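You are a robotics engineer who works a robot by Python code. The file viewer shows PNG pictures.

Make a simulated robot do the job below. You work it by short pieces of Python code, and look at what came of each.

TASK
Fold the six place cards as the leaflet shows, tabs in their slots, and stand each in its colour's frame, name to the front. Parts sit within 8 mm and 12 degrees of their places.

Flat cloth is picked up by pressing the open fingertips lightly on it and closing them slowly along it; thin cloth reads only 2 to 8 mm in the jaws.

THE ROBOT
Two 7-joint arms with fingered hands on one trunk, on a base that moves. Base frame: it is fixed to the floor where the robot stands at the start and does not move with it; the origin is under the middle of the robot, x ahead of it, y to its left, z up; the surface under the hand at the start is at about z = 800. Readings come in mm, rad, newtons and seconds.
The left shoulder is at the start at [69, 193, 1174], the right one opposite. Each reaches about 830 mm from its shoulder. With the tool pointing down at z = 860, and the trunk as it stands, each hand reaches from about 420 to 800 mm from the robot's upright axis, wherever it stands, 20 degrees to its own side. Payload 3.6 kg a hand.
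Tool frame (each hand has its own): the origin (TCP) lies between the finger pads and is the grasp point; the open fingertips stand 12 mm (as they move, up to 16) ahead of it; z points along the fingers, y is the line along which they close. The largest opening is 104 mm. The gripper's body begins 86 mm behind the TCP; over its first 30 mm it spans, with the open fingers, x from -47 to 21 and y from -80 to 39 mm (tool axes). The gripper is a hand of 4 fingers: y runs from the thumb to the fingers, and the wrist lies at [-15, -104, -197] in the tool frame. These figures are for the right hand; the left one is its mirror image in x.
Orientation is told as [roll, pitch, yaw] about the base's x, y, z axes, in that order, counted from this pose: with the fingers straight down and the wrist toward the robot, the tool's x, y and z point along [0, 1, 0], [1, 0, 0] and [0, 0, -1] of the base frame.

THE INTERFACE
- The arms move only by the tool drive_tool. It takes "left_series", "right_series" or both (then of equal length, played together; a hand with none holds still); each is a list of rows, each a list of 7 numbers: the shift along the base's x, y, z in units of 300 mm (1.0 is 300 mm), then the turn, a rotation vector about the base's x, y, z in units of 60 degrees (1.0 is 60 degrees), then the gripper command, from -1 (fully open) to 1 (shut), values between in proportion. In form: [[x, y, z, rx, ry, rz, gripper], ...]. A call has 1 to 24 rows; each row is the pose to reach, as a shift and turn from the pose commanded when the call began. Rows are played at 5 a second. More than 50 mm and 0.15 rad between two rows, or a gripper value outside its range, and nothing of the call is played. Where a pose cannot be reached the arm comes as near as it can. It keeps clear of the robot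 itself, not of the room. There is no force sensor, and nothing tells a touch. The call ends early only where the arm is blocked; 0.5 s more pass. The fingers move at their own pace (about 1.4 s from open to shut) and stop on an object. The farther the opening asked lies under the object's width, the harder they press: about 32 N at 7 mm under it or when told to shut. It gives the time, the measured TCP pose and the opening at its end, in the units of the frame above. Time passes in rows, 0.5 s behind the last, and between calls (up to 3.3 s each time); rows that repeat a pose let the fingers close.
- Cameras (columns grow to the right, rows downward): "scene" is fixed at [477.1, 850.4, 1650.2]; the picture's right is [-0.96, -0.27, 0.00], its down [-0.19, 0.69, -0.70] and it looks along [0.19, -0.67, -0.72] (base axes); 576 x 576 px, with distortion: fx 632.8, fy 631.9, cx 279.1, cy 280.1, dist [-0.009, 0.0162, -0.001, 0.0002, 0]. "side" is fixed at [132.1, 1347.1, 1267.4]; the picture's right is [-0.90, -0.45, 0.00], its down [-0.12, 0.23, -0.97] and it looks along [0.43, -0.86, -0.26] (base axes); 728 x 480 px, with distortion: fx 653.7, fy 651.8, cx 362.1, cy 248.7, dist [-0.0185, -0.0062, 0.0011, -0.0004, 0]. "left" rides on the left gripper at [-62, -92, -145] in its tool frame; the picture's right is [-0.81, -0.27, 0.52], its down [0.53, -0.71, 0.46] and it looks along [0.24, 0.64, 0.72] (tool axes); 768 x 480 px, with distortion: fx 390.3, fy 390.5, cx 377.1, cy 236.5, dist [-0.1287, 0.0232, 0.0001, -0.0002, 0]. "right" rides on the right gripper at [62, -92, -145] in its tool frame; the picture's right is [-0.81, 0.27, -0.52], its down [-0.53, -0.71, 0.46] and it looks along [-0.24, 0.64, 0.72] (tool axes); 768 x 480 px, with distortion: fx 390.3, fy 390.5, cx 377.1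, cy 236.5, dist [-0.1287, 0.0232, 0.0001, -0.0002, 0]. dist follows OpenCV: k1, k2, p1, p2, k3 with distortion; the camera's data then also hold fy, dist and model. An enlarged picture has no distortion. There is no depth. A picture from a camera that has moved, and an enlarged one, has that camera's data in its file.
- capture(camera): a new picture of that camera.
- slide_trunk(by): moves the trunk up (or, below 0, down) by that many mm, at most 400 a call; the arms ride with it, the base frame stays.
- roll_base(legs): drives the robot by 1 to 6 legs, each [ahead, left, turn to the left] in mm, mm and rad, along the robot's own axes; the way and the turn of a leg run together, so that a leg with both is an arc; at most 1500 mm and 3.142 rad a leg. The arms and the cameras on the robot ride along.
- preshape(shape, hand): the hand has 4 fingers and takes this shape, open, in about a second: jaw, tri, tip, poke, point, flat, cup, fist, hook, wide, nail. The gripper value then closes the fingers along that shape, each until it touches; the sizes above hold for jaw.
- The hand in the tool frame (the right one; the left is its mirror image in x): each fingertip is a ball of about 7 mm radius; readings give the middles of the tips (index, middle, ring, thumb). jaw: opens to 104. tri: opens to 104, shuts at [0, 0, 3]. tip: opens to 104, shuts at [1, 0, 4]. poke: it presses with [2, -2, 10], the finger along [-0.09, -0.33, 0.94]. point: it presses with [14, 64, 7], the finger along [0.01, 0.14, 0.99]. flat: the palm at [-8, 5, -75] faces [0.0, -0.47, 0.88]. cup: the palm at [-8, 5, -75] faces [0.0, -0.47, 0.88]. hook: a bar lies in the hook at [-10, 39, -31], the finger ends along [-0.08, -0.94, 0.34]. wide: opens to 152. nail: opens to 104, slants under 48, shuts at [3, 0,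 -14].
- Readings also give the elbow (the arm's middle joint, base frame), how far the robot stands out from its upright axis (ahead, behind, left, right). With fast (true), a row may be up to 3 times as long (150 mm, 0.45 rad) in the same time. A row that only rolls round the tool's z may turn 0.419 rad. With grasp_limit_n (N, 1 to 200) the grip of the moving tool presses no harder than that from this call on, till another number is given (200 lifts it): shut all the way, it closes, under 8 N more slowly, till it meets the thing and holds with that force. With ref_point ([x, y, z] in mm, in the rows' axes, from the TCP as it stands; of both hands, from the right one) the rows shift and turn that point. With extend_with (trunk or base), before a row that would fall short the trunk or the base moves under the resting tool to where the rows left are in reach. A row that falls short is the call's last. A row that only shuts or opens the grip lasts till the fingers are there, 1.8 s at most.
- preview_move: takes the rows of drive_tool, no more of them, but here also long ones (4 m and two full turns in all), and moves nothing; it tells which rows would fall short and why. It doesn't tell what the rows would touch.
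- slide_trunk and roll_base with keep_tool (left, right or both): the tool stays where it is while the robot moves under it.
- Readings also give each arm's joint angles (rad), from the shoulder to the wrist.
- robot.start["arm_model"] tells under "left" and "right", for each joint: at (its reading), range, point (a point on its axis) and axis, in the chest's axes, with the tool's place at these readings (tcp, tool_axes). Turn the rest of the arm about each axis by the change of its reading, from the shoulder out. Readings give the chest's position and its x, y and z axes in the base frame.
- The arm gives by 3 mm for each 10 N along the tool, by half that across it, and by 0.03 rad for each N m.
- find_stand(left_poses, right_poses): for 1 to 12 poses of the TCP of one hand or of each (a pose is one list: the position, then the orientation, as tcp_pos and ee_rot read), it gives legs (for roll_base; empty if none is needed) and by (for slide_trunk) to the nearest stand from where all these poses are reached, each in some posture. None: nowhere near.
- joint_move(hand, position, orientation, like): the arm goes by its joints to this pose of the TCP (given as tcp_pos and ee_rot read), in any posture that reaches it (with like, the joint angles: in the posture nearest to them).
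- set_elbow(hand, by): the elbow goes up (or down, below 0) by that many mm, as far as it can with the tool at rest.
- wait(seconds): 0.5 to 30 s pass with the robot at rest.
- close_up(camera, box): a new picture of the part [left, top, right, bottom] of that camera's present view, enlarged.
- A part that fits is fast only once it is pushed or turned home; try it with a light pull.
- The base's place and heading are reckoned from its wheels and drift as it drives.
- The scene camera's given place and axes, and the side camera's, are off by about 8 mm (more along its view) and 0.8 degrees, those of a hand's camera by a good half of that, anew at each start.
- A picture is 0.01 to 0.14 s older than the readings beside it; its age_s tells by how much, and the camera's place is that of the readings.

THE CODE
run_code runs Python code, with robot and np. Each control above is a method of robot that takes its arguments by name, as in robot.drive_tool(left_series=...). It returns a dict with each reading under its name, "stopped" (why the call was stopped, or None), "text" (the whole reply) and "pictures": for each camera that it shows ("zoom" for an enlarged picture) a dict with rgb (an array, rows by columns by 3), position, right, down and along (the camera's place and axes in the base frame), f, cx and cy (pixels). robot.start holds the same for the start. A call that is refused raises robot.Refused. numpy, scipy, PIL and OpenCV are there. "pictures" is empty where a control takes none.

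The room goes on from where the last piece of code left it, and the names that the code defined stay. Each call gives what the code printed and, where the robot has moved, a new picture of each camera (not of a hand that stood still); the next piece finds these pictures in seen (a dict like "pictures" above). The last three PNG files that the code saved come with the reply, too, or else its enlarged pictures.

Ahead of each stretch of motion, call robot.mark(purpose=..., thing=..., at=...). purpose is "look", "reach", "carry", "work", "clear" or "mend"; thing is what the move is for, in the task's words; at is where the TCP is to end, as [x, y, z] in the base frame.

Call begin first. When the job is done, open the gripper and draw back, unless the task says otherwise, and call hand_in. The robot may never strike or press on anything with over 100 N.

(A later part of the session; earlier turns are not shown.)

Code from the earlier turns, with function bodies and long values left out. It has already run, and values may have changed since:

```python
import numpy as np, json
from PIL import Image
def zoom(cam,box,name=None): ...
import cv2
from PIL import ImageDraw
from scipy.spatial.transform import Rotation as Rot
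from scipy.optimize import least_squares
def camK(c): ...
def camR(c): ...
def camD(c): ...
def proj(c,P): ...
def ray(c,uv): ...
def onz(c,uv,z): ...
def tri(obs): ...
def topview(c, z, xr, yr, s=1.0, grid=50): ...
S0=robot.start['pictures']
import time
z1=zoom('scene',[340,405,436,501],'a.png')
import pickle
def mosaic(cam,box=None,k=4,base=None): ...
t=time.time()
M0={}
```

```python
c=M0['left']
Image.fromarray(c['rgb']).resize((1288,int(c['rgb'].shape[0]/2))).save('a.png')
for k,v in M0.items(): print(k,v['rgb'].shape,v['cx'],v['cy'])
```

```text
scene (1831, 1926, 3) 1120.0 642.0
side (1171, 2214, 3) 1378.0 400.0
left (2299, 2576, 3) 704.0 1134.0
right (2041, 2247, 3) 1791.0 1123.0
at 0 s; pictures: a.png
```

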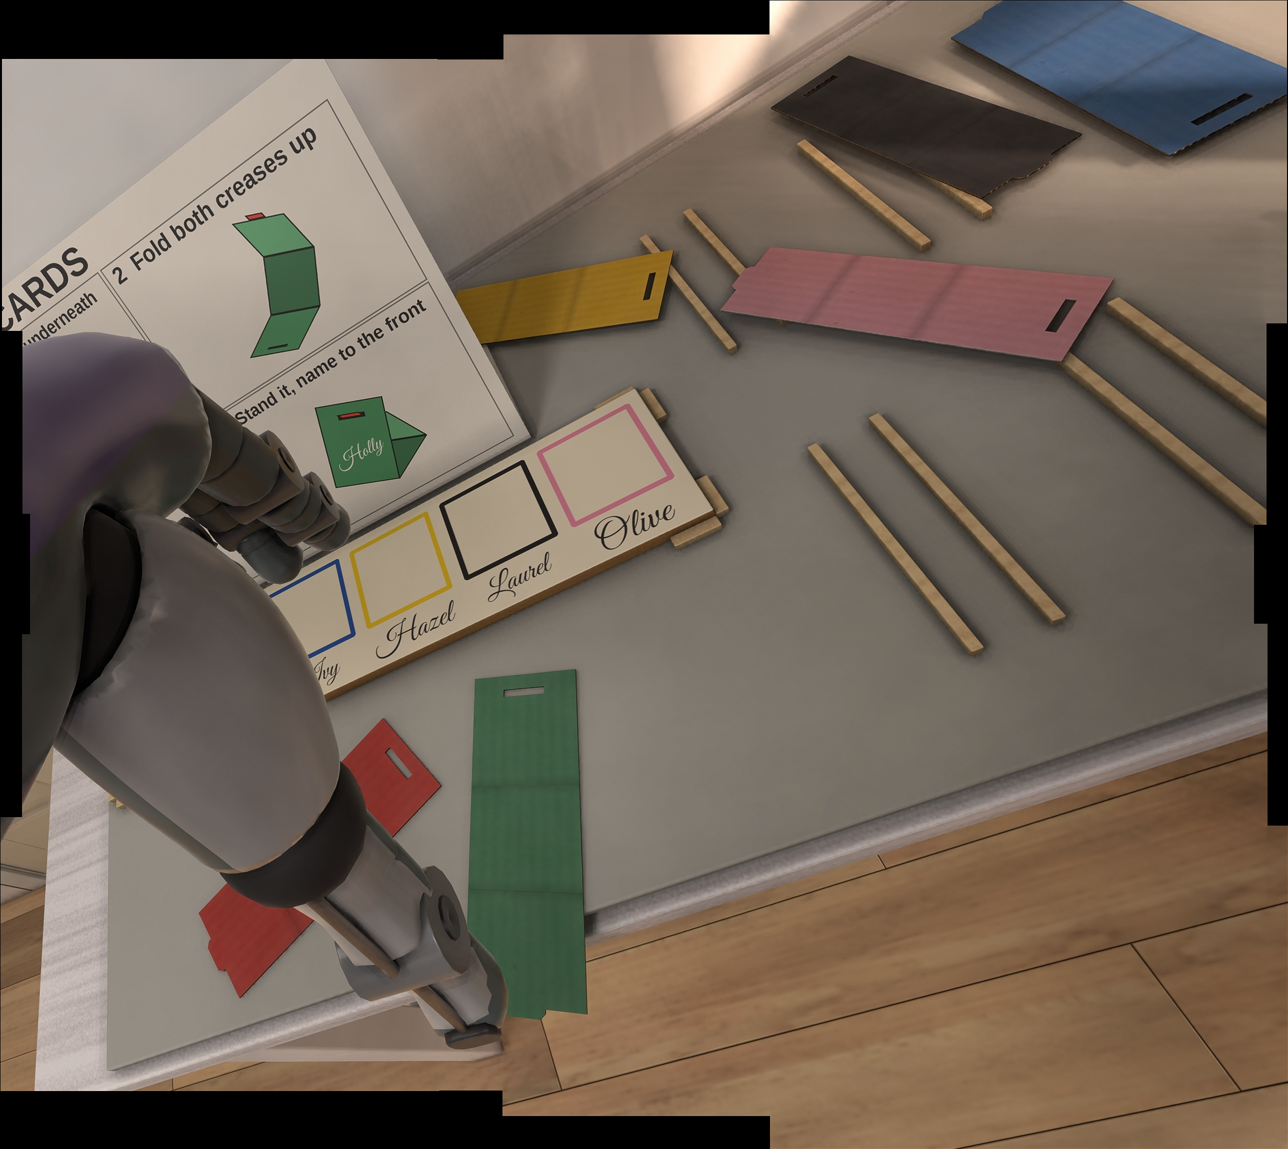

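```python
sc={'scene':1926/1200,'right':2247/1200,'side':2214/1400,'left':2.0}
raw={
'G1':dict(scene=(756,638),left=(576,670),right=(202,216),side=(950,428)),
'G2':dict(scene=(687,705),left=(475,679),right=(124,109),side=(879,448)),
'G3':dict(scene=(999,816),left=(587,1013),side=(1134,509)),
'G4':dict(scene=(934,894),side=(1060,534)),
'R1':dict(scene=(638,799),left=(384,718),side=(820,480)),
'R2':dict(scene=(750,795),left=(441,786),side=(917,485)),
'R3':dict(scene=(646,1130),left=(199,913),side=(769,605)),
'R4':dict(scene=(777,1124),left=(240,997),side=(884,612)),
'P1':dict(scene=(838,314),left=(1061,361),right=(771,536),side=(1070,309)),
'P2':dict(scene=(815,266),left=(1114,279),right=(868,557)),
'P3':dict(scene=(597,349),left=(721,310),right=(752,292),side=(861,309)),
'P4':dict(scene=(583,300),left=(771,248),right=(838,327)),
'F1':dict(scene=(595,442),left=(629,406),right=(611,227),side=(846,341)),
'F2':dict(scene=(688,471),left=(672,477),right=(533,272),side=(918,354)),
'F3':dict(scene=(650,541),left=(574,525),right=(424,188),side=(877,377)),
'F4':dict(scene=(552,510),left=(539,453),right=(516,151),side=(801,361)),
'F5':dict(scene=(543,524),left=(524,462),right=(497,135),side=(789,366)),
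'F6':dict(scene=(641,556),left=(555,534),right=(403,172),side=(864,382)),
'F7':dict(scene=(599,634),left=(467,578),right=(289,83),side=(819,407)),
'F8':dict(scene=(497,600),left=(441,505),right=(396,54),side=(741,389)),
'F21':dict(scene=(280,954),side=(498,503)),
'F22':dict(scene=(396,1002),side=(585,527)),
'F23':dict(scene=(328,1126),side=(507,567)),
'F24':dict(scene=(207,1071),side=(425,539)),
'L1':dict(scene=(522,508),left=(529,437),side=(775,362)),
'L2':dict(scene=(268,154),side=(630,41)),
'L3':dict(scene=(287,205),left=(328,100),side=(636,75)),
'Y1':dict(scene=(543,374),left=(658,319),right=(731,247),side=(817,319)),
'Y2':dict(scene=(501,322),left=(672,251),right=(814,252),side=(794,298)),
'B1':dict(scene=(475,204),left=(771,108),right=(977,308),side=(792,253)),
'B2':dict(scene=(498,161),left=(849,56),right=(1037,358),side=(822,246)),
'B3':dict(scene=(703,236),left=(986,198),right=(921,461),side=(983,277)),
'B4':dict(scene=(714,193),left=(1082,134),right=(996,509),side=(989,266)),
'U1':dict(scene=(572,143),left=(951,39),right=(1061,419),side=(880,239)),
'U2':dict(scene=(778,196),left=(1170,155),side=(1039,267)),
'U3':dict(scene=(803,152),side=(1068,251)),
'U4':dict(scene=(605,101),side=(912,228)),
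}
obs0={n:{k:np.array(v,float)*sc[k] for k,v in o.items()} for n,o in raw.items()}
def adj(c,p):
    """camera with correction p=(dx,dy,dz,rx,ry,rz) given in the camera's own axes"""
    R=camR(c); c=dict(c)
    c['position']=np.array(c['position'])+R.T@p[:3]
    R2=Rot.from_rotvec(p[3:6]).as_matrix().T@R
    c['right'],c['down'],c['along']=R2
    return c
cams=['scene','side','left','right']
SIG={'scene':np.r_[5,5,8,[np.radians(.5)]*3],'side':np.r_[5,5,8,[np.radians(.5)]*3],'left':np.r_[3,3,4,[np.radians(.3)]*3],'right':np.r_[3,3,4,[np.radians(.3)]*3]}
names=list(obs0)
X0=np.array([tri([(M0[k],uv) for k,uv in obs0[n].items()])[0] for n in names])
def res(x):
    P=x[24:].reshape(-1,3); r=[]
    for i,k in enumerate(cams):
        c=adj(M0[k],x[6*i:6*i+6]*SIG[k]); r+=list(x[6*i:6*i+6])
        idx=[j for j,n in enumerate(names) if k in obs0[n]]
        r+=list(((proj(c,P[idx])-np.array([obs0[names[j]][k] for j in idx]))/1.5).ravel())
    for pre in ('F','GR'):
        z=P[[j for j,n in enumerate(names) if n[0] in pre],2]; r+=list((z-z.mean())/0.3)
    return np.array(r)
s=least_squares(res,np.r_[np.zeros(24),X0.ravel()],loss='soft_l1',f_scale=2)
CAL={k:s.x[6*i:6*i+6]*SIG[k] for i,k in enumerate(cams)}
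for i,k in enumerate(cams): print(k,CAL[k][:3],np.degrees(CAL[k][3:]))
PT=dict(zip(names,s.x[24:].reshape(-1,3)))
for n in names: print(n,PT[n],[ (k,round(float(np.linalg.norm(proj(adj(M0[k],CAL[k]),PT[n])[0]-uv)),1)) for k,uv in obs0[n].items()])
```

```text
scene [-7.07 -5.75 -0.54] [-0.49  0.01 -0.63]
side [1.91 4.22 8.77] [ 0.16 -0.17 -0.03]
left [-2.51  2.38  2.75] [ 0.27  0.25 -0.59]
right [ 1.64  2.   -3.3 ] [ 0.02 -0.13  0.14]
G1 [606.38 265.17 810.22] [('scene', 1.1), ('left', 0.9), ('right', 0.5), ('side', 0.3)]
G2 [635.88 326.46 810.41] [('scene', 1.1), ('left', 0.9), ('right', 0.3), ('side', 0.2)]
G3 [436.04 346.9  810.1 ] [('scene', 2.5), ('left', 1.1), ('side', 1.3)]
G4 [465.05 407.6  810.37] [('scene', 0.8), ('side', 1.1)]
R1 [645.51 397.46 810.28] [('scene', 1.1), ('left', 0.4), ('side', 1.9)]
R2 [581.54 376.1  810.32] [('scene', 0.4), ('left', 0.8), ('side', 0.8)]
R3 [583.88 576.88 810.41] [('scene', 0.6), ('left', 1.0), ('side', 0.7)]
R4 [520.05 554.82 810.35] [('scene', 0.9), ('left', 0.9), ('side', 2.0)]
P1 [621.27 -40.99 818.85] [('scene', 0.6), ('left', 1.9), ('right', 2.1), ('side', 1.8)]
P2 [652.81 -96.87 812.63] [('scene', 1.3), ('left', 0.9), ('right', 0.7)]
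P3 [785.94  54.22 822.51] [('scene', 2.5), ('left', 1.4), ('right', 2.8), ('side', 5.1)]
P4 [816.5   -2.39 815.96] [('scene', 0.3), ('left', 1.0), ('right', 0.9)]
F1 [757.76 141.87 821.73] [('scene', 0.1), ('left', 1.9), ('right', 0.6), ('side', 2.3)]
F2 [686.97 149.19 821.75] [('scene', 1.0), ('left', 2.4), ('right', 2.1), ('side', 1.0)]
F3 [693.57 217.36 822.08] [('scene', 0.8), ('left', 1.3), ('right', 1.3), ('side', 3.3)]
F4 [765.47 209.9  821.83] [('scene', 0.9), ('left', 0.3), ('right', 1.4), ('side', 1.2)]
F5 [767.26 223.25 821.74] [('scene', 0.7), ('left', 3.3), ('right', 1.1), ('side', 3.3)]
F6 [695.88 230.91 821.77] [('scene', 1.1), ('left', 1.5), ('right', 1.1), ('side', 1.2)]
F7 [702.43 298.49 822.03] [('scene', 0.4), ('left', 1.1), ('right', 1.4), ('side', 3.3)]
F8 [774.32 291.46 821.93] [('scene', 0.7), ('left', 0.9), ('right', 0.8), ('side', 1.7)]
F21 [802.65 548.74 821.76] [('scene', 2.7), ('side', 5.1)]
F22 [730.56 555.19 821.78] [('scene', 0.3), ('side', 0.8)]
F23 [737.89 623.59 821.81] [('scene', 0.2), ('side', 0.4)]
F24 [809.39 615.71 821.85] [('scene', 1.5), ('side', 2.2)]
L1 [788.8  209.55 817.06] [('scene', 2.3), ('left', 1.1), ('side', 3.0)]
L2 [ 936.42  191.22 1073.85] [('scene', 0.1), ('side', 0.1)]
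L3 [ 922.94  203.79 1048.  ] [('scene', 0.4), ('left', 0.5), ('side', 0.3)]
Y1 [817.66  85.51 817.53] [('scene', 1.7), ('left', 0.7), ('right', 0.9), ('side', 1.2)]
Y2 [867.48  42.96 819.56] [('scene', 0.6), ('left', 3.2), ('right', 1.9), ('side', 3.3)]
B1 [938.18 -82.86 822.17] [('scene', 1.7), ('left', 0.3), ('right', 0.9), ('side', 2.4)]
B2 [ 943.44 -149.59  815.44] [('scene', 1.6), ('left', 0.7), ('right', 0.2), ('side', 5.5)]
B3 [745.6  -98.84 819.66] [('scene', 1.8), ('left', 0.3), ('right', 0.5), ('side', 18.3)]
B4 [ 754.59 -164.42  812.88] [('scene', 2.0), ('left', 2.6), ('right', 4.5), ('side', 0.6)]
U1 [ 889.81 -187.62  817.93] [('scene', 0.8), ('left', 0.7), ('right', 1.9), ('side', 2.9)]
U2 [ 701.31 -167.62  818.07] [('scene', 1.3), ('left', 0.4), ('side', 1.1)]
U3 [ 694.23 -231.18  819.56] [('scene', 0.5), ('side', 0.6)]
U4 [ 882.67 -254.44  817.91] [('scene', 0.9), ('side', 1.1)]
at 0 s; pictures: none, as the robot has not moved
```

```python
def cal(c,k=None):
    return adj(c,CAL[k or c['cam']])
def planeview(c,O,ex,ey,xr,yr,s=6,grid=10):
    # image right = ex, image up = ey
    xs=np.arange(xr[0],xr[1],1/s); ys=np.arange(yr[1],yr[0],-1/s)
    X,Y=np.meshgrid(xs,ys)
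    P=np.array(O)+X.ravel()[:,None]*np.array(ex)+Y.ravel()[:,None]*np.array(ey)
    uv=proj(c,P).astype(np.float32)
    im=cv2.remap(np.ascontiguousarray(c['rgb']),uv[:,0].reshape(X.shape),uv[:,1].reshape(X.shape),cv2.INTER_CUBIC)
    I=Image.fromarray(im);d=ImageDraw.Draw(I,'RGBA')
    if grid:
        for x in np.arange(np.ceil(xr[0]/grid)*grid,xr[1],grid):
            u=(x-xr[0])*s; d.line([(u,0),(u,I.height)],fill=(255,255,255,50)); d.text((u+1,2),str(int(x)),fill=(255,255,0,255))
        for y in np.arange(np.ceil(yr[0]/grid)*grid,yr[1],grid):
            v=(yr[1]-y)*s; d.line([(0,v),(I.width,v)],fill=(255,255,255,50)); d.text((2,v),str(int(y)),fill=(255,255,0,255))
    return I
def unit(v): v=np.array(v,float); return v/np.linalg.norm(v)
O=(PT['G1']+PT['G2'])/2; ex=unit((PT['G3']+PT['G4'])/2-O); ey=np.cross([0,0,1],ex)
zg=cal(zoom('scene',[268,365,408,505]),'scene')
planeview(zg,O,ex,ey,(-10,210),(-45,45),7).save('a.png')
zl=cal(zoom('left',[420,270,548,350]),'left')
planeview(zl,O,ex,ey,(-10,90),(-45,45),10,5).save('b.png')
zl=cal(zoom('left',[280,380,408,460]),'left')
O2=(PT['R1']+PT['R2'])/2; ex2=unit((PT['R3']+PT['R4'])/2-O2); ey2=np.cross([0,0,1],ex2)
planeview(zl,O2,ex2,ey2,(120,210),(-45,45),10,5).save('c.png')
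```

```text
at 0 s; pictures: a.png, b.png, c.png
```

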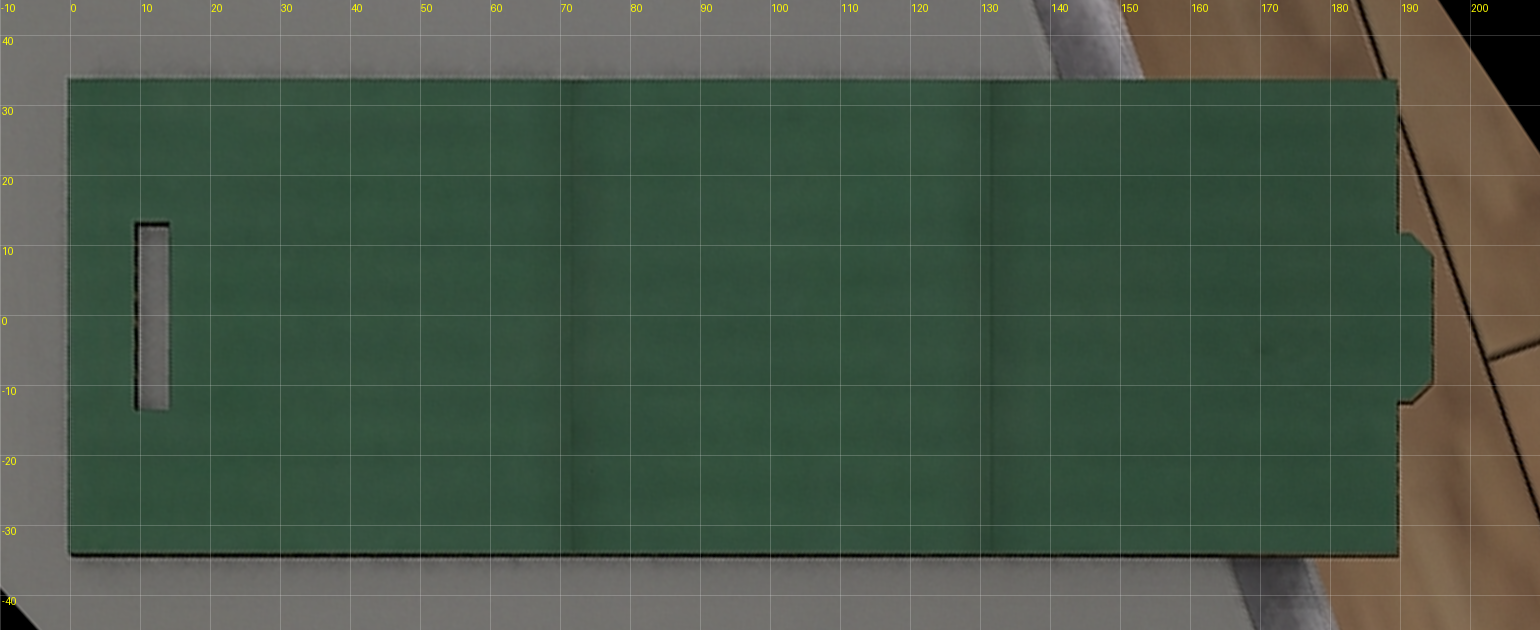

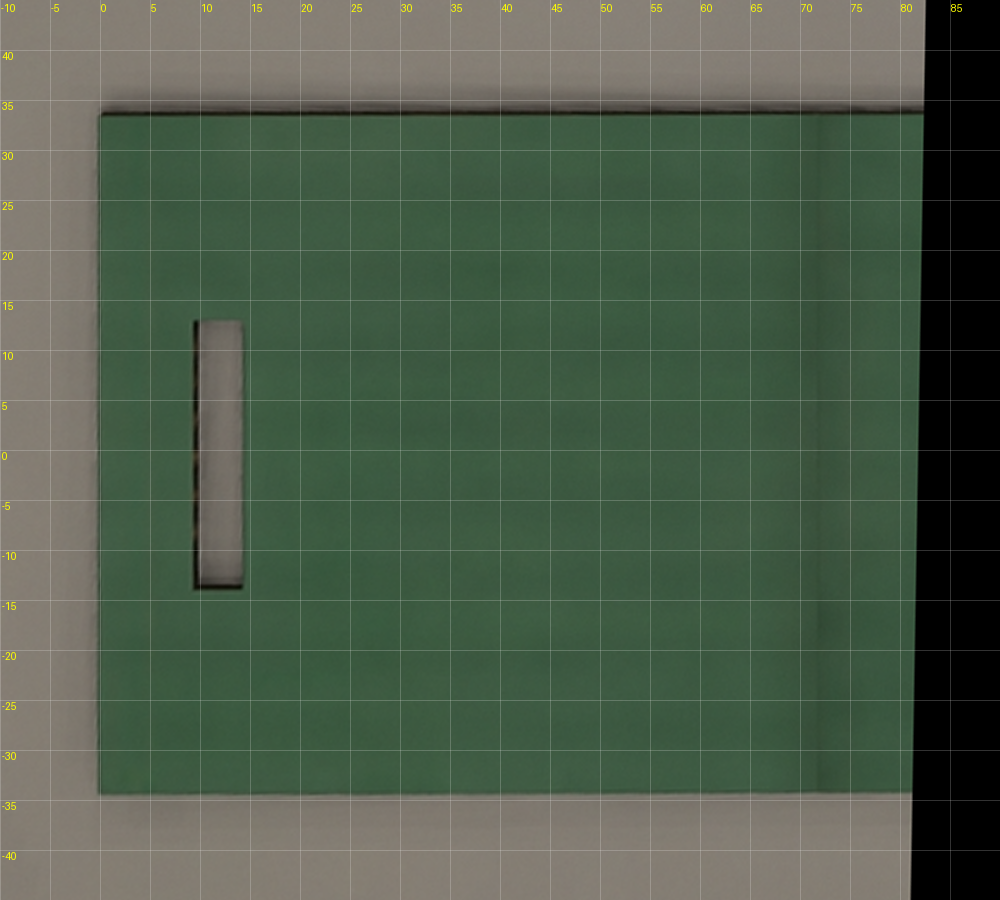

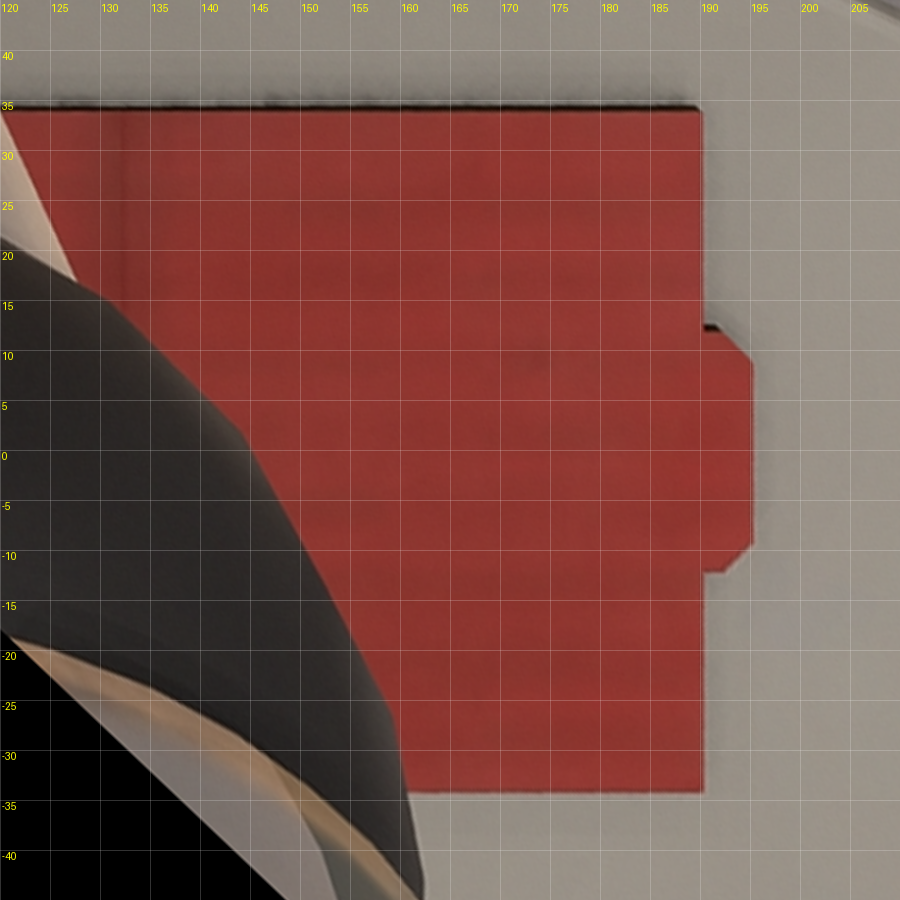

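```python
def Rtool(rpy):
    R0=np.array([[0,1,0],[1,0,0],[0,0,-1.]]).T
    return Rot.from_euler('xyz',rpy).as_matrix()@R0
def tips_world(st,h):
    return np.array(st[h+'_tcp_pos'])+np.array(st[h+'_fingertips'])@Rtool(st[h+'_ee_rot']).T
def draw_tips(c,st,hands=('left','right'),I=None):
    I=I or Image.fromarray(c['rgb']);d=ImageDraw.Draw(I)
    for h in hands:
        T=tips_world(st,h);uv=proj(c,T)
        for t,(u,v) in zip(T,uv):
            r=7*c['f']/((t-c['position'])@camR(c)[2]); d.ellipse([u-r,v-r,u+r,v+r],outline=(0,255,0))
    return I
st=robot.start
za=cal(zoom('scene',[350,140,520,310]),'scene');draw_tips(za,st).save('a.png')
zb=cal(zoom('side',[410,60,590,180]),'side');draw_tips(zb,st).save('b.png')
zc=cal(zoom('scene',[410,50,540,180]),'scene');draw_tips(zc,st).save('c.png')
```

```text
at 0 s; pictures: a.png, b.png, c.png
```

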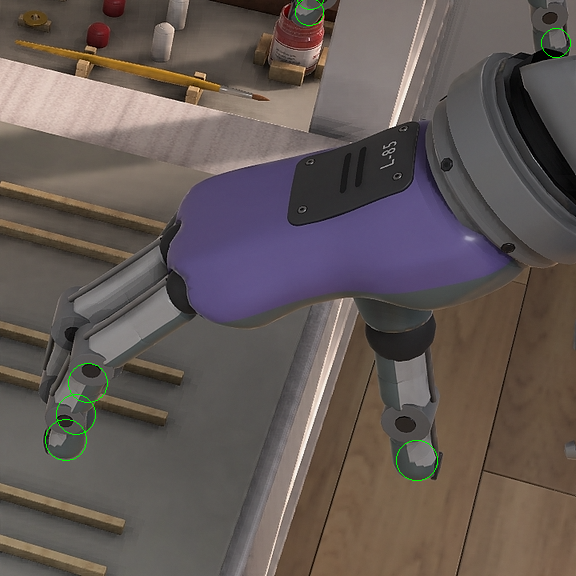

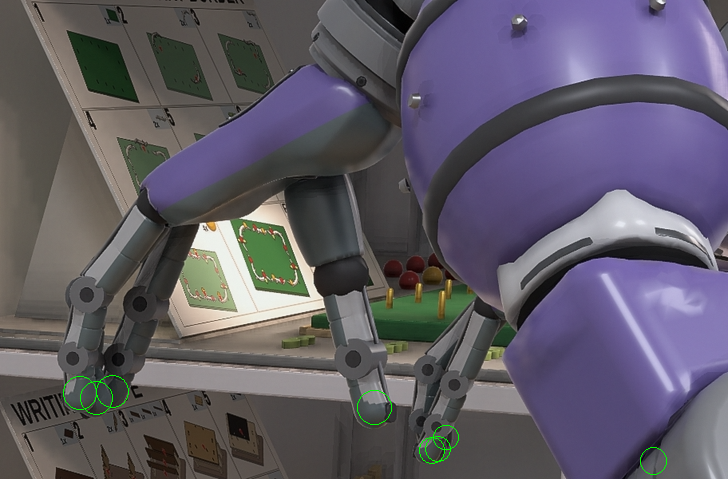

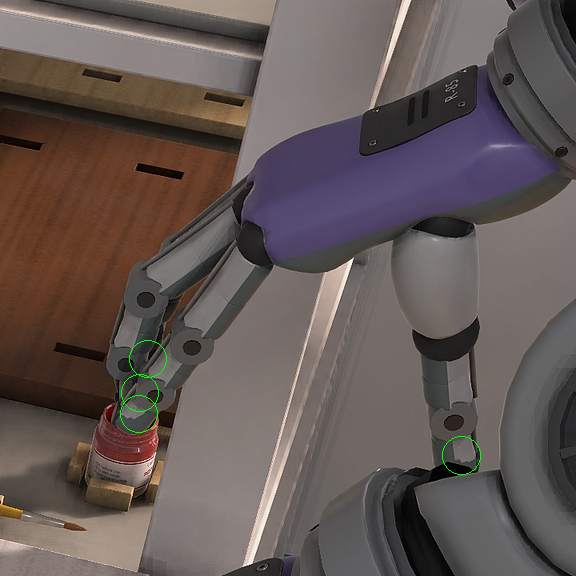

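```python
d=(PT['F23']-PT['F2'])+(PT['F24']-PT['F1']); PHI=np.arctan2(d[0],d[1]); print(np.degrees(PHI))
U=np.array([np.cos(PHI),-np.sin(PHI),0]);V=np.array([np.sin(PHI),np.cos(PHI),0]);Z=np.array([0,0,1.])
def T2B(u,v,z): return u*U+v*V+z*Z
def B2T(p): p=np.array(p); return np.stack([p@U,p@V,p@Z],-1)
def tview(c,z,ur,vr,s=2,grid=20):
    # up=+u, left=+v ; labels along the top are -v
    return planeview(c,[0,0,z],-V,U,(-vr[1],-vr[0]),ur,s,grid)
for n in names: print(n,B2T(PT[n]))
tview(cal(M0['right']),817,(420,1000),(-200,340),2.2).save('a.png')
tview(cal(M0['scene']),817,(420,1000),(-280,340),2.2).save('b.png')
tview(cal(M0['scene']),821.8,(420,820),(180,740),2.4).save('c.png')
```

```text
6.17301315945335
G1 [574.35 328.84 810.22]
G2 [597.09 392.94 810.41]
G3 [396.21 391.78 810.1 ]
G4 [418.52 455.25 810.37]
R1 [599.03 464.57 810.28]
R2 [537.72 436.45 810.32]
R3 [518.46 636.32 810.41]
R4 [457.37 607.52 810.35]
P1 [622.08  26.05 818.85]
P2 [659.44 -26.12 812.63]
P3 [775.55 138.42 822.51]
P4 [812.02  85.42 815.96]
F1 [738.11 222.53 821.73]
F2 [666.94 222.19 821.75]
F3 [666.17 290.68 822.08]
F4 [738.46 290.99 821.83]
F5 [738.81 304.46 821.74]
F6 [667.01 304.4  821.77]
F7 [666.26 372.29 822.03]
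F8 [738.49 373.04 821.93]
F21 [738.99 631.87 821.76]
F22 [666.62 630.53 821.78]
F23 [666.56 699.32 821.81]
F24 [738.49 699.17 821.85]
L1 [761.7  293.16 817.06]
L2 [ 910.43  290.81 1073.85]
L3 [ 895.68  301.85 1048.  ]
Y1 [803.73 172.93 817.53]
Y2 [857.83 135.99 819.56]
B1 [941.65  18.5  822.17]
B2 [954.05 -47.27 815.44]
B3 [751.91 -18.09 819.66]
B4 [767.89 -82.32 812.88]
U1 [904.82 -90.85 817.93]
U2 [715.27 -91.24 818.07]
U3 [ 715.07 -155.19  819.56]
U4 [ 904.92 -158.05  817.91]
at 0 s; pictures: a.png, b.png, c.png
```

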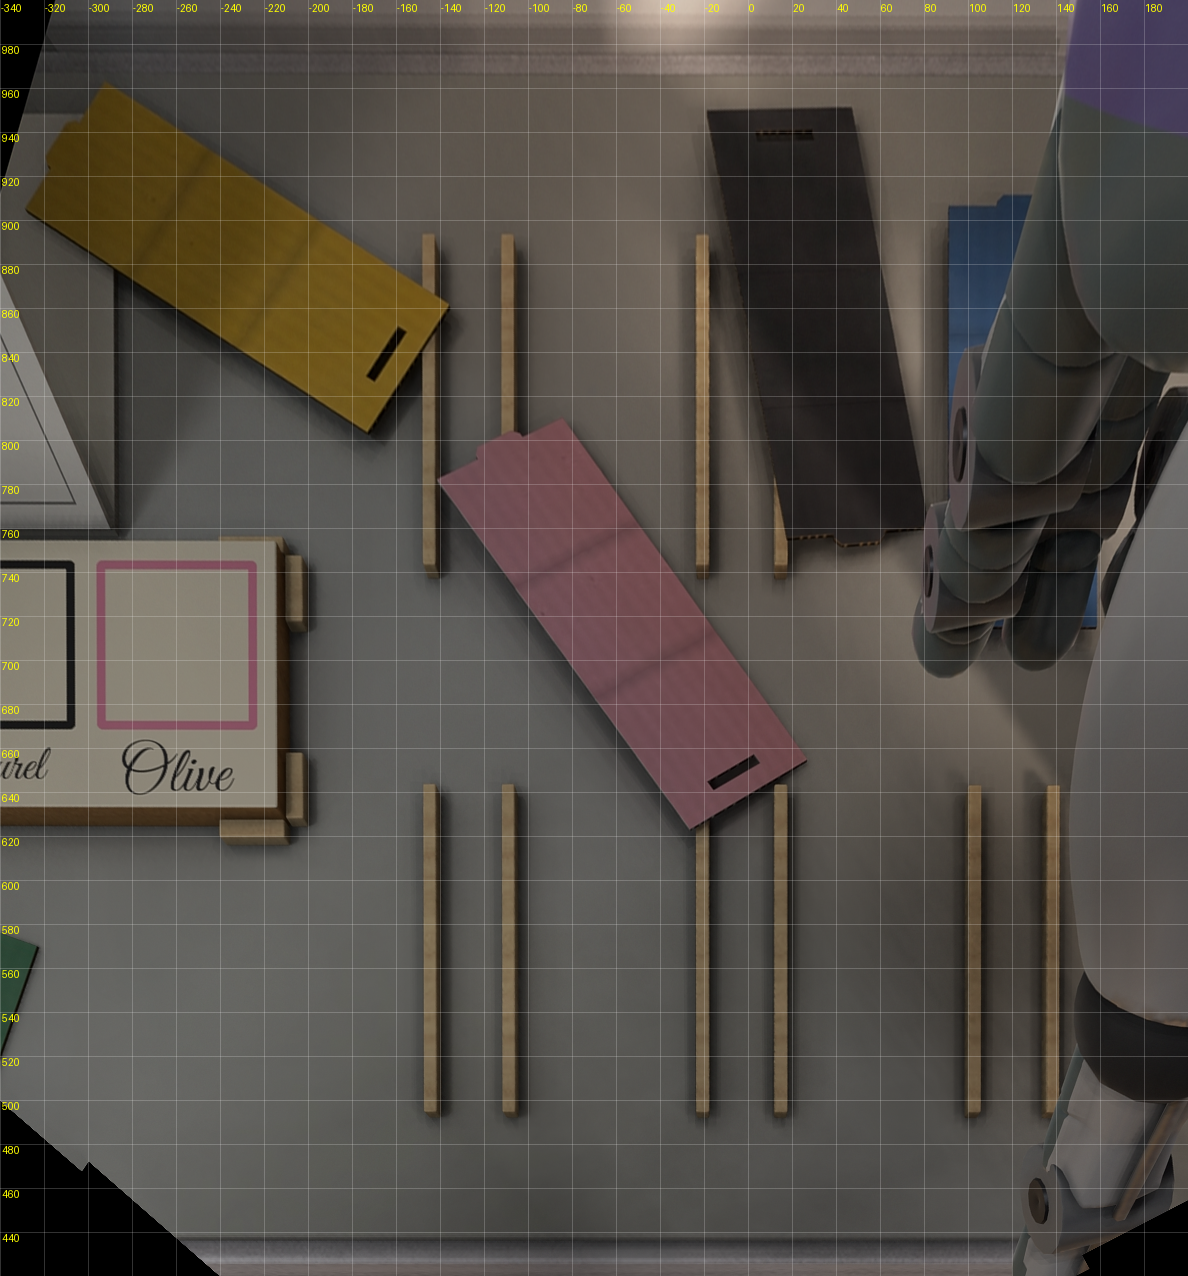

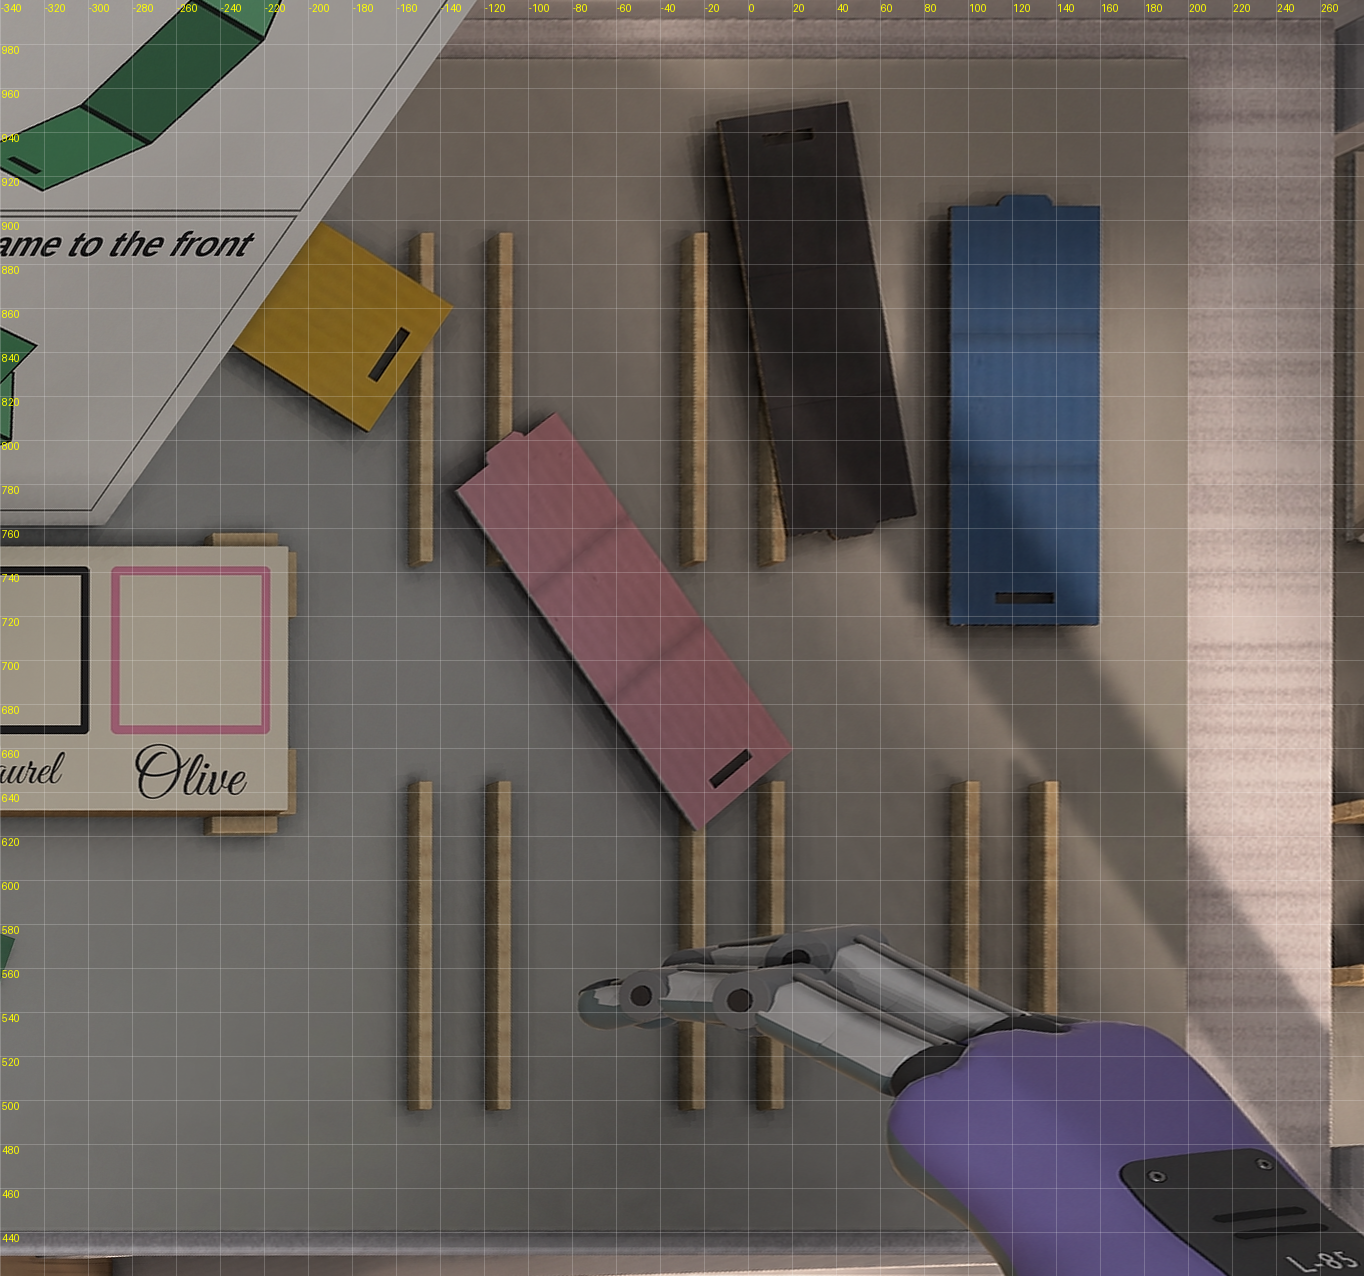

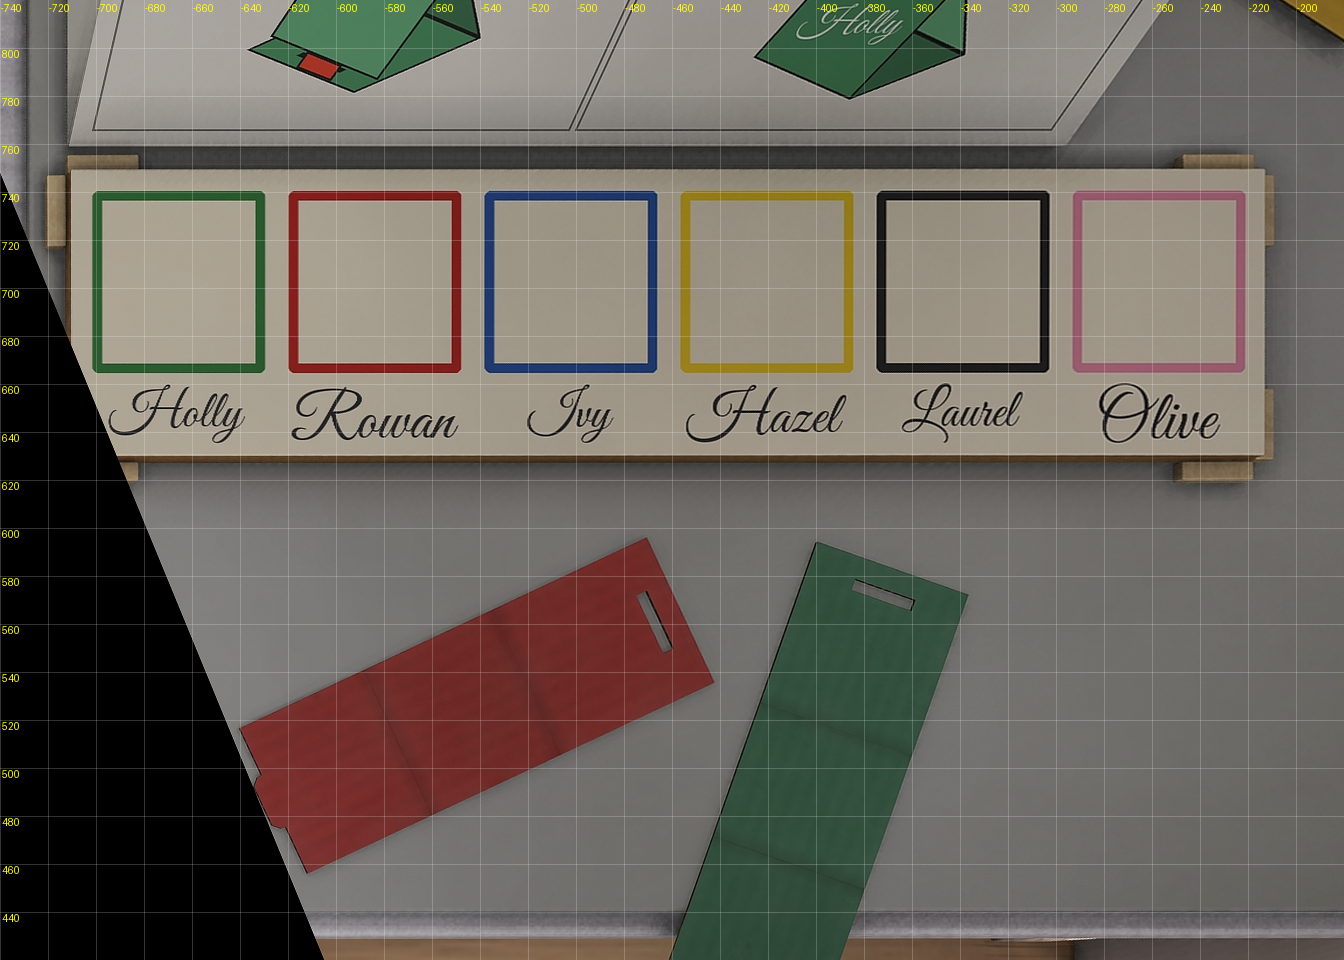

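```python
AM=robot.start['arm_model']
def fk_chest(h,q,full=False):
    m=AM[h]; R=np.eye(3); t=np.zeros(3); pts=[];axs=[]
    for i in range(7):
        a=unit(m['axis'][i]);p=np.array(m['point'][i])
        pts.append(R@p+t);axs.append(R@a)
        Ri=Rot.from_rotvec(a*(q[i]-m['at'][i])).as_matrix()
        t=R@(p-Ri@p)+t; R=R@Ri
    P=R@np.array(m['tcp'])+t; A=np.array(m['tool_axes']).T
    u_,s_,vt=np.linalg.svd(A); Rt=R@(u_@vt)
    return (P,Rt,np.array(pts),np.array(axs)) if full else (P,Rt)
def chest(st): return np.array(st['chest position']),np.array(st['chest axes']).T
cp,cR=chest(st)
for h in ('left','right'):
    P,R=fk_chest(h,st[h+'_joint angles'])
    print(cp+cR@P, cp+cR.T@P, st[h+'_tcp_pos'])
print(cR)
RT=np.array([U,V,Z]).T   # table -> base
R0=np.array([[0,1,0],[1,0,0],[0,0,-1.]]).T
def ori(yaw=0,pitch=0,roll=0):
    """tool axes in table frame: yaw about z, then pitch (fingers swing toward tool +y) and roll (fingers swing toward tool +x), degrees"""
    return Rot.from_euler('z',yaw,degrees=True).as_matrix()@R0@Rot.from_euler('x',-pitch,degrees=True).as_matrix()@Rot.from_euler('y',roll,degrees=True).as_matrix()
def rpy(Rb): return Rot.from_matrix(Rb@R0.T).as_euler('xyz')
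def pose6(p,R): return [float(x) for x in np.r_[RT@np.array(p,float),rpy(RT@R)]]
tests={'R blue':('right',(816,-124,815),ori(90)),'R black':('right',(848,-32,815),ori(80)),'R black2':('right',(848,-32,815),ori(-100)),
'R yellow':('right',(850,180,815),ori(-33)),'R pink':('right',(722,59,815),ori(-54)),'R pink2':('right',(722,59,815),ori(126)),'L pink':('left',(722,59,815),ori(-54)),
'L green fr':('left',(702,665,855),ori(0)),'L blue fr':('left',(702,502,855),ori(0)),'R yel fr':('right',(702,420,855),ori(0)),
'L sq':('left',(535,65,845),ori(-90)),'R sq':('right',(535,65,845),ori(90)),'R lay':('right',(535,65,815),ori(0)),'L lay':('left',(535,65,815),ori(0)),
'L green':('left',(418,420,808),ori(-110))}
for n,(h,p,R) in tests.items():
    r=robot.find_stand(**{h+'_poses':[pose6(p,R)]}); print(n,r['text'].replace('\n',' | '))
```

```text
[ 464.12  287.36 1125.51] [ 334.15  287.36 1489.9 ] [463.8, 287.1, 1125.5]
[ 409.66  -92.21 1055.83] [ 360.4   -92.21 1405.45] [409.4, -91.6, 1054.8]
[[ 0.89  0.    0.46]
 [ 0.    1.    0.  ]
 [-0.46  0.    0.89]]
R blue legs: [[300.0, 0.0, 0.0]] | by: 0.0
R black legs: [[300.0, 0.0, 0.0]] | by: 0.0
R black2 legs: [[300.0, 75.0, 0.0]] | by: -100.0
R yellow legs: [[300.0, 150.0, 0.0]] | by: 0.0
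R pink legs: [[150.0, 150.0, 0.0]] | by: 0.0
R pink2 legs: [[225.0, 75.0, 0.0]] | by: -100.0
L pink legs: [[150.0, 0.0, 0.0]] | by: -100.0
L green fr legs: [[225.0, 150.0, 0.0]] | by: 0.0
L blue fr legs: [[150.0, 75.0, 0.0]] | by: 0.0
R yel fr legs: [[225.0, 225.0, 0.0]] | by: 0.0
L sq legs: [[75.0, 0.0, 0.0]] | by: 0.0
R sq legs: [] | by: -100.0
R lay legs: [] | by: 0.0
L lay legs: [] | by: 0.0
L green legs: [[75.0, 75.0, 0.0]] | by: 0.0
at 0 s; pictures: scene, side
```

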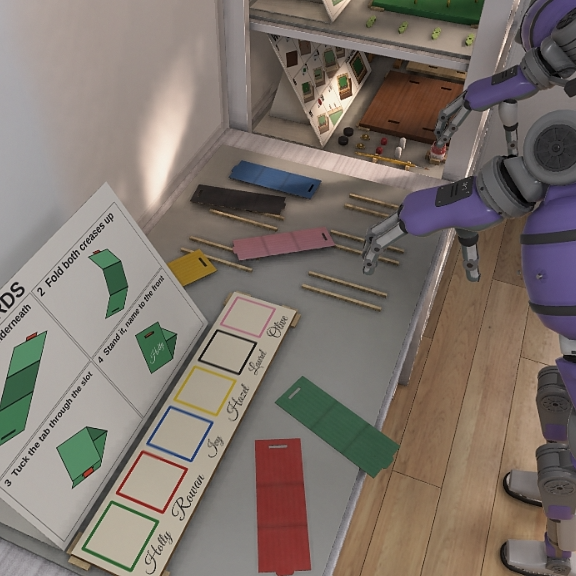

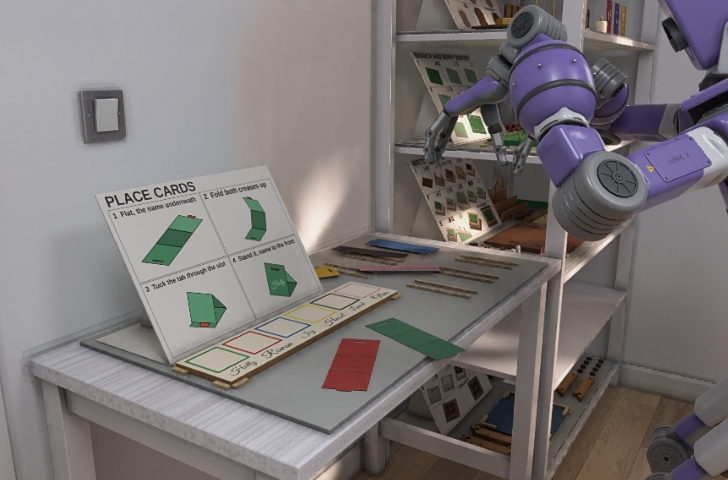

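```python
LIM={h:np.array(AM[h]['range']) for h in AM}
_pre={}
for h in AM:
    m=AM[h];A=np.array(m['tool_axes']).T;u_,s_,vt=np.linalg.svd(A)
    ax=[unit(a) for a in m['axis']]
    Ks=[np.array([[0,-a[2],a[1]],[a[2],0,-a[0]],[-a[1],a[0],0]]) for a in ax]
    _pre[h]=(ax,Ks,[K@K for K in Ks],np.array(m['point']),np.array(m['at']),np.array(m['tcp']),u_@vt)
def fkf(h,q):
    ax,Ks,K2,pt,at,tcp,TA=_pre[h];R=np.eye(3);t=np.zeros(3);pts=np.empty((7,3));axs=np.empty((7,3));I=np.eye(3)
    for i in range(7):
        pts[i]=R@pt[i]+t;axs[i]=R@ax[i];d=q[i]-at[i]
        Ri=I+np.sin(d)*Ks[i]+(1-np.cos(d))*K2[i]
        t=R@(pt[i]-Ri@pt[i])+t;R=R@Ri
    return R@tcp+t,R@TA,pts,axs
def rlog(R):
    return cv2.Rodrigues(R)[0].ravel()
def ik(h,Pc,Rc,q0,it=60,center=0.15):
    q=np.array(q0,float);lo,hi=LIM[h].T;mid=(lo+hi)/2;half=(hi-lo)/2
    for k in range(it):
        P,R,pts,axs=fkf(h,q)
        e=np.r_[(Pc-P)/300,rlog(Rc@R.T)]
        J=np.r_[np.cross(axs,P-pts).T/300,axs.T]
        Ji=J.T@np.linalg.inv(J@J.T+1e-3*np.eye(6))
        g=-((q-mid)/half)**7*center if k<it-8 else np.zeros(7)
        dq=Ji@e+(np.eye(7)-Ji@J)@g
        n=np.abs(dq).max()
        if n>0.4:dq*=0.4/n
        q=np.clip(q+dq,lo,hi)
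    P,R,pts,axs=fkf(h,q)
    return q,np.linalg.norm(Pc-P),np.degrees(np.linalg.norm(rlog(Rc@R.T))),np.minimum(q-lo,hi-q),pts
def reach(h,p,R,stand=(0,0,0),dz=0,seeds=None,cp0=np.array([51.2,0,1183.6]),cR0=cR):
    Rz=Rot.from_euler('z',stand[2]).as_matrix()
    cp=np.r_[stand[0],stand[1],dz]+Rz@cp0;cRr=Rz@cR0
    Pc=cRr.T@(RT@np.array(p,float)-cp);Rc=cRr.T@RT@R
    out=[]
    for q0 in seeds or [robot.start['left_joint angles'],robot.start['right_joint angles']]:
        q,ep,er,mg,pts=ik(h,Pc,Rc,q0)
        out.append((q,ep,er,mg.min(),int(mg.argmin()),cp+cRr@pts[3]))
    return out
for h in AM:
    P,R,pts,axs=fkf(h,AM[h]['at']); print(np.linalg.norm(pts[3]-pts[1]),np.linalg.norm(pts[5]-pts[3]),R.T@(pts[5]-P),R.T@axs[6])
stand=(230,90,-PHI)
for n,(h,p,R) in tests.items():
    for q,ep,er,mg,j,el in reach(h,p,R,stand):
        print(n.ljust(11),q,round(ep),round(er),'mg',round(mg,2),j,'elbow',el.round())
```

```text
313.34520899480816 289.4605154420893 [  15.01 -104.44 -197.23] [ 0.  -0.6 -0.8]
313.36952627848166 289.52728714233484 [ -14.94 -104.33 -197.28] [-0.   0.6  0.8]
R blue      [ 1.54  0.5  -0.8   0.67  1.56 -1.5  -1.6 ] 0 0 mg 0.5 5 elbow [ 519. -267. 1051.]
R blue      [ 1.68  0.37 -0.92  0.33 -1.51  1.48 -3.  ] 69 109 mg 0.0 6 elbow [ 551. -231. 1083.]
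R black     [ 1.53  0.35 -0.78  0.71  1.44 -1.34 -1.31] 0 0 mg 0.67 5 elbow [ 537. -225. 1042.]
R black     [ 1.73  0.18 -0.94  0.19 -1.51  1.3  -3.  ] 61 98 mg 0.0 6 elbow [ 573. -174. 1092.]
R black2    [ 1.71 -0.19 -0.87  0.19  0.21 -1.69  2.1 ] 2 0 mg 0.15 3 elbow [ 576.  -61. 1091.]
R black2    [ 1.79 -0.17 -1.78  0.18 -2.01  1.64 -0.98] 2 0 mg 0.15 3 elbow [ 576.  -60. 1090.]
R yellow    [ 1.6  -0.2  -1.3   0.76  0.36 -1.46  1.56] 0 0 mg 0.2 1 elbow [ 560.  -49. 1051.]
R yellow    [ 1.85 -0.21 -1.88  0.76 -2.19  1.3  -1.37] 0 0 mg 0.2 1 elbow [ 577.  -50. 1104.]
R pink      [ 1.68  0.29 -1.64  1.66  0.73 -1.88  2.3 ] 0 0 mg 0.12 5 elbow [ 555. -202. 1061.]
R pink      [ 2.01  0.2  -2.05  1.66 -2.07  1.61 -0.62] 0 0 mg 0.4 5 elbow [ 582. -180. 1147.]
R pink2     [ 1.54  0.39 -1.17  1.14  1.71 -1.52 -1.57] 0 0 mg 0.49 5 elbow [ 531. -232. 1037.]
R pink2     [ 1.65  0.05 -1.07  0.49 -1.55  1.6  -3.  ] 76 114 mg 0.0 6 elbow [ 570. -130. 1064.]
L pink      [ 1.25  0.34 -1.03  1.68  0.77 -1.15  0.1 ] 0 0 mg 0.74 1 elbow [548. 330. 967.]
L pink      [ 1.95  0.39 -1.96  1.68 -2.15  0.59 -2.46] 0 0 mg 0.54 6 elbow [ 624.  335. 1132.]
L green fr  [ 0.52  1.14  0.11  1.38  1.27 -1.   -0.26] 0 0 mg 1.01 5 elbow [ 384.  554. 1048.]
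L green fr  [ 1.01  1.47 -0.83  1.37 -1.46  0.63 -3.  ] 14 20 mg 0.0 6 elbow [ 395.  576. 1140.]
L blue fr   [ 0.51  1.22 -0.17  1.91  0.92 -0.97  0.46] 0 0 mg 0.6 3 elbow [ 382.  560. 1064.]
L blue fr   [ 1.41  1.47 -1.29  1.91 -2.18  0.72 -2.43] 0 0 mg 0.57 6 elbow [ 405.  574. 1145.]
R yel fr    [ 1.67 -0.4  -1.56  0.8   0.54 -1.42  1.47] 131 11 mg 0.0 1 elbow [ 548.   11. 1071.]
R yel fr    [ 1.78 -0.4  -1.72  0.81 -2.39  1.36 -1.59] 131 11 mg 0.0 1 elbow [ 557.   10. 1095.]
L sq        [ 1.15  0.51 -1.11  2.2   1.   -1.3  -0.19] 0 0 mg 0.31 3 elbow [518. 382. 958.]
L sq        [ 2.18  0.42 -2.2   2.2  -2.2   0.43 -2.61] 0 0 mg 0.31 3 elbow [ 623.  348. 1196.]
R sq        [ 0.95  0.79 -0.84  2.31  1.18 -1.29 -0.43] 0 0 mg 0.2 3 elbow [ 378. -326.  972.]
R sq        [ 2.42  0.61 -2.56  2.31 -2.26  0.18 -2.69] 0 0 mg 0.01 2 elbow [ 515. -300. 1248.]
R lay       [ 0.75  0.53 -1.14  2.48 -0.15 -1.85  1.16] 0 0 mg 0.03 3 elbow [ 348. -251.  904.]
R lay       [ 1.96  0.35 -2.27  2.48 -2.71  1.66 -0.8 ] 0 0 mg 0.03 3 elbow [ 564. -228. 1128.]
L lay       [ 1.12  0.24 -1.51  2.25  0.01 -2.    1.51] 0 0 mg 0.0 5 elbow [510. 300. 927.]
L lay       [ 2.04 -0.04 -2.2   2.25 -2.43  1.61 -0.65] 0 0 mg 0.27 3 elbow [ 624.  204. 1152.]
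L green     [-0.42  1.07  0.49  2.21  1.69 -1.43 -1.67] 0 0 mg 0.3 3 elbow [ 257.  563. 1069.]
L green     [ 1.49  1.57 -1.63  2.11 -1.17  0.98 -3.  ] 71 105 mg 0.0 6 elbow [ 376.  582. 1157.]
at 0 s; pictures: none, as the robot has not moved
```

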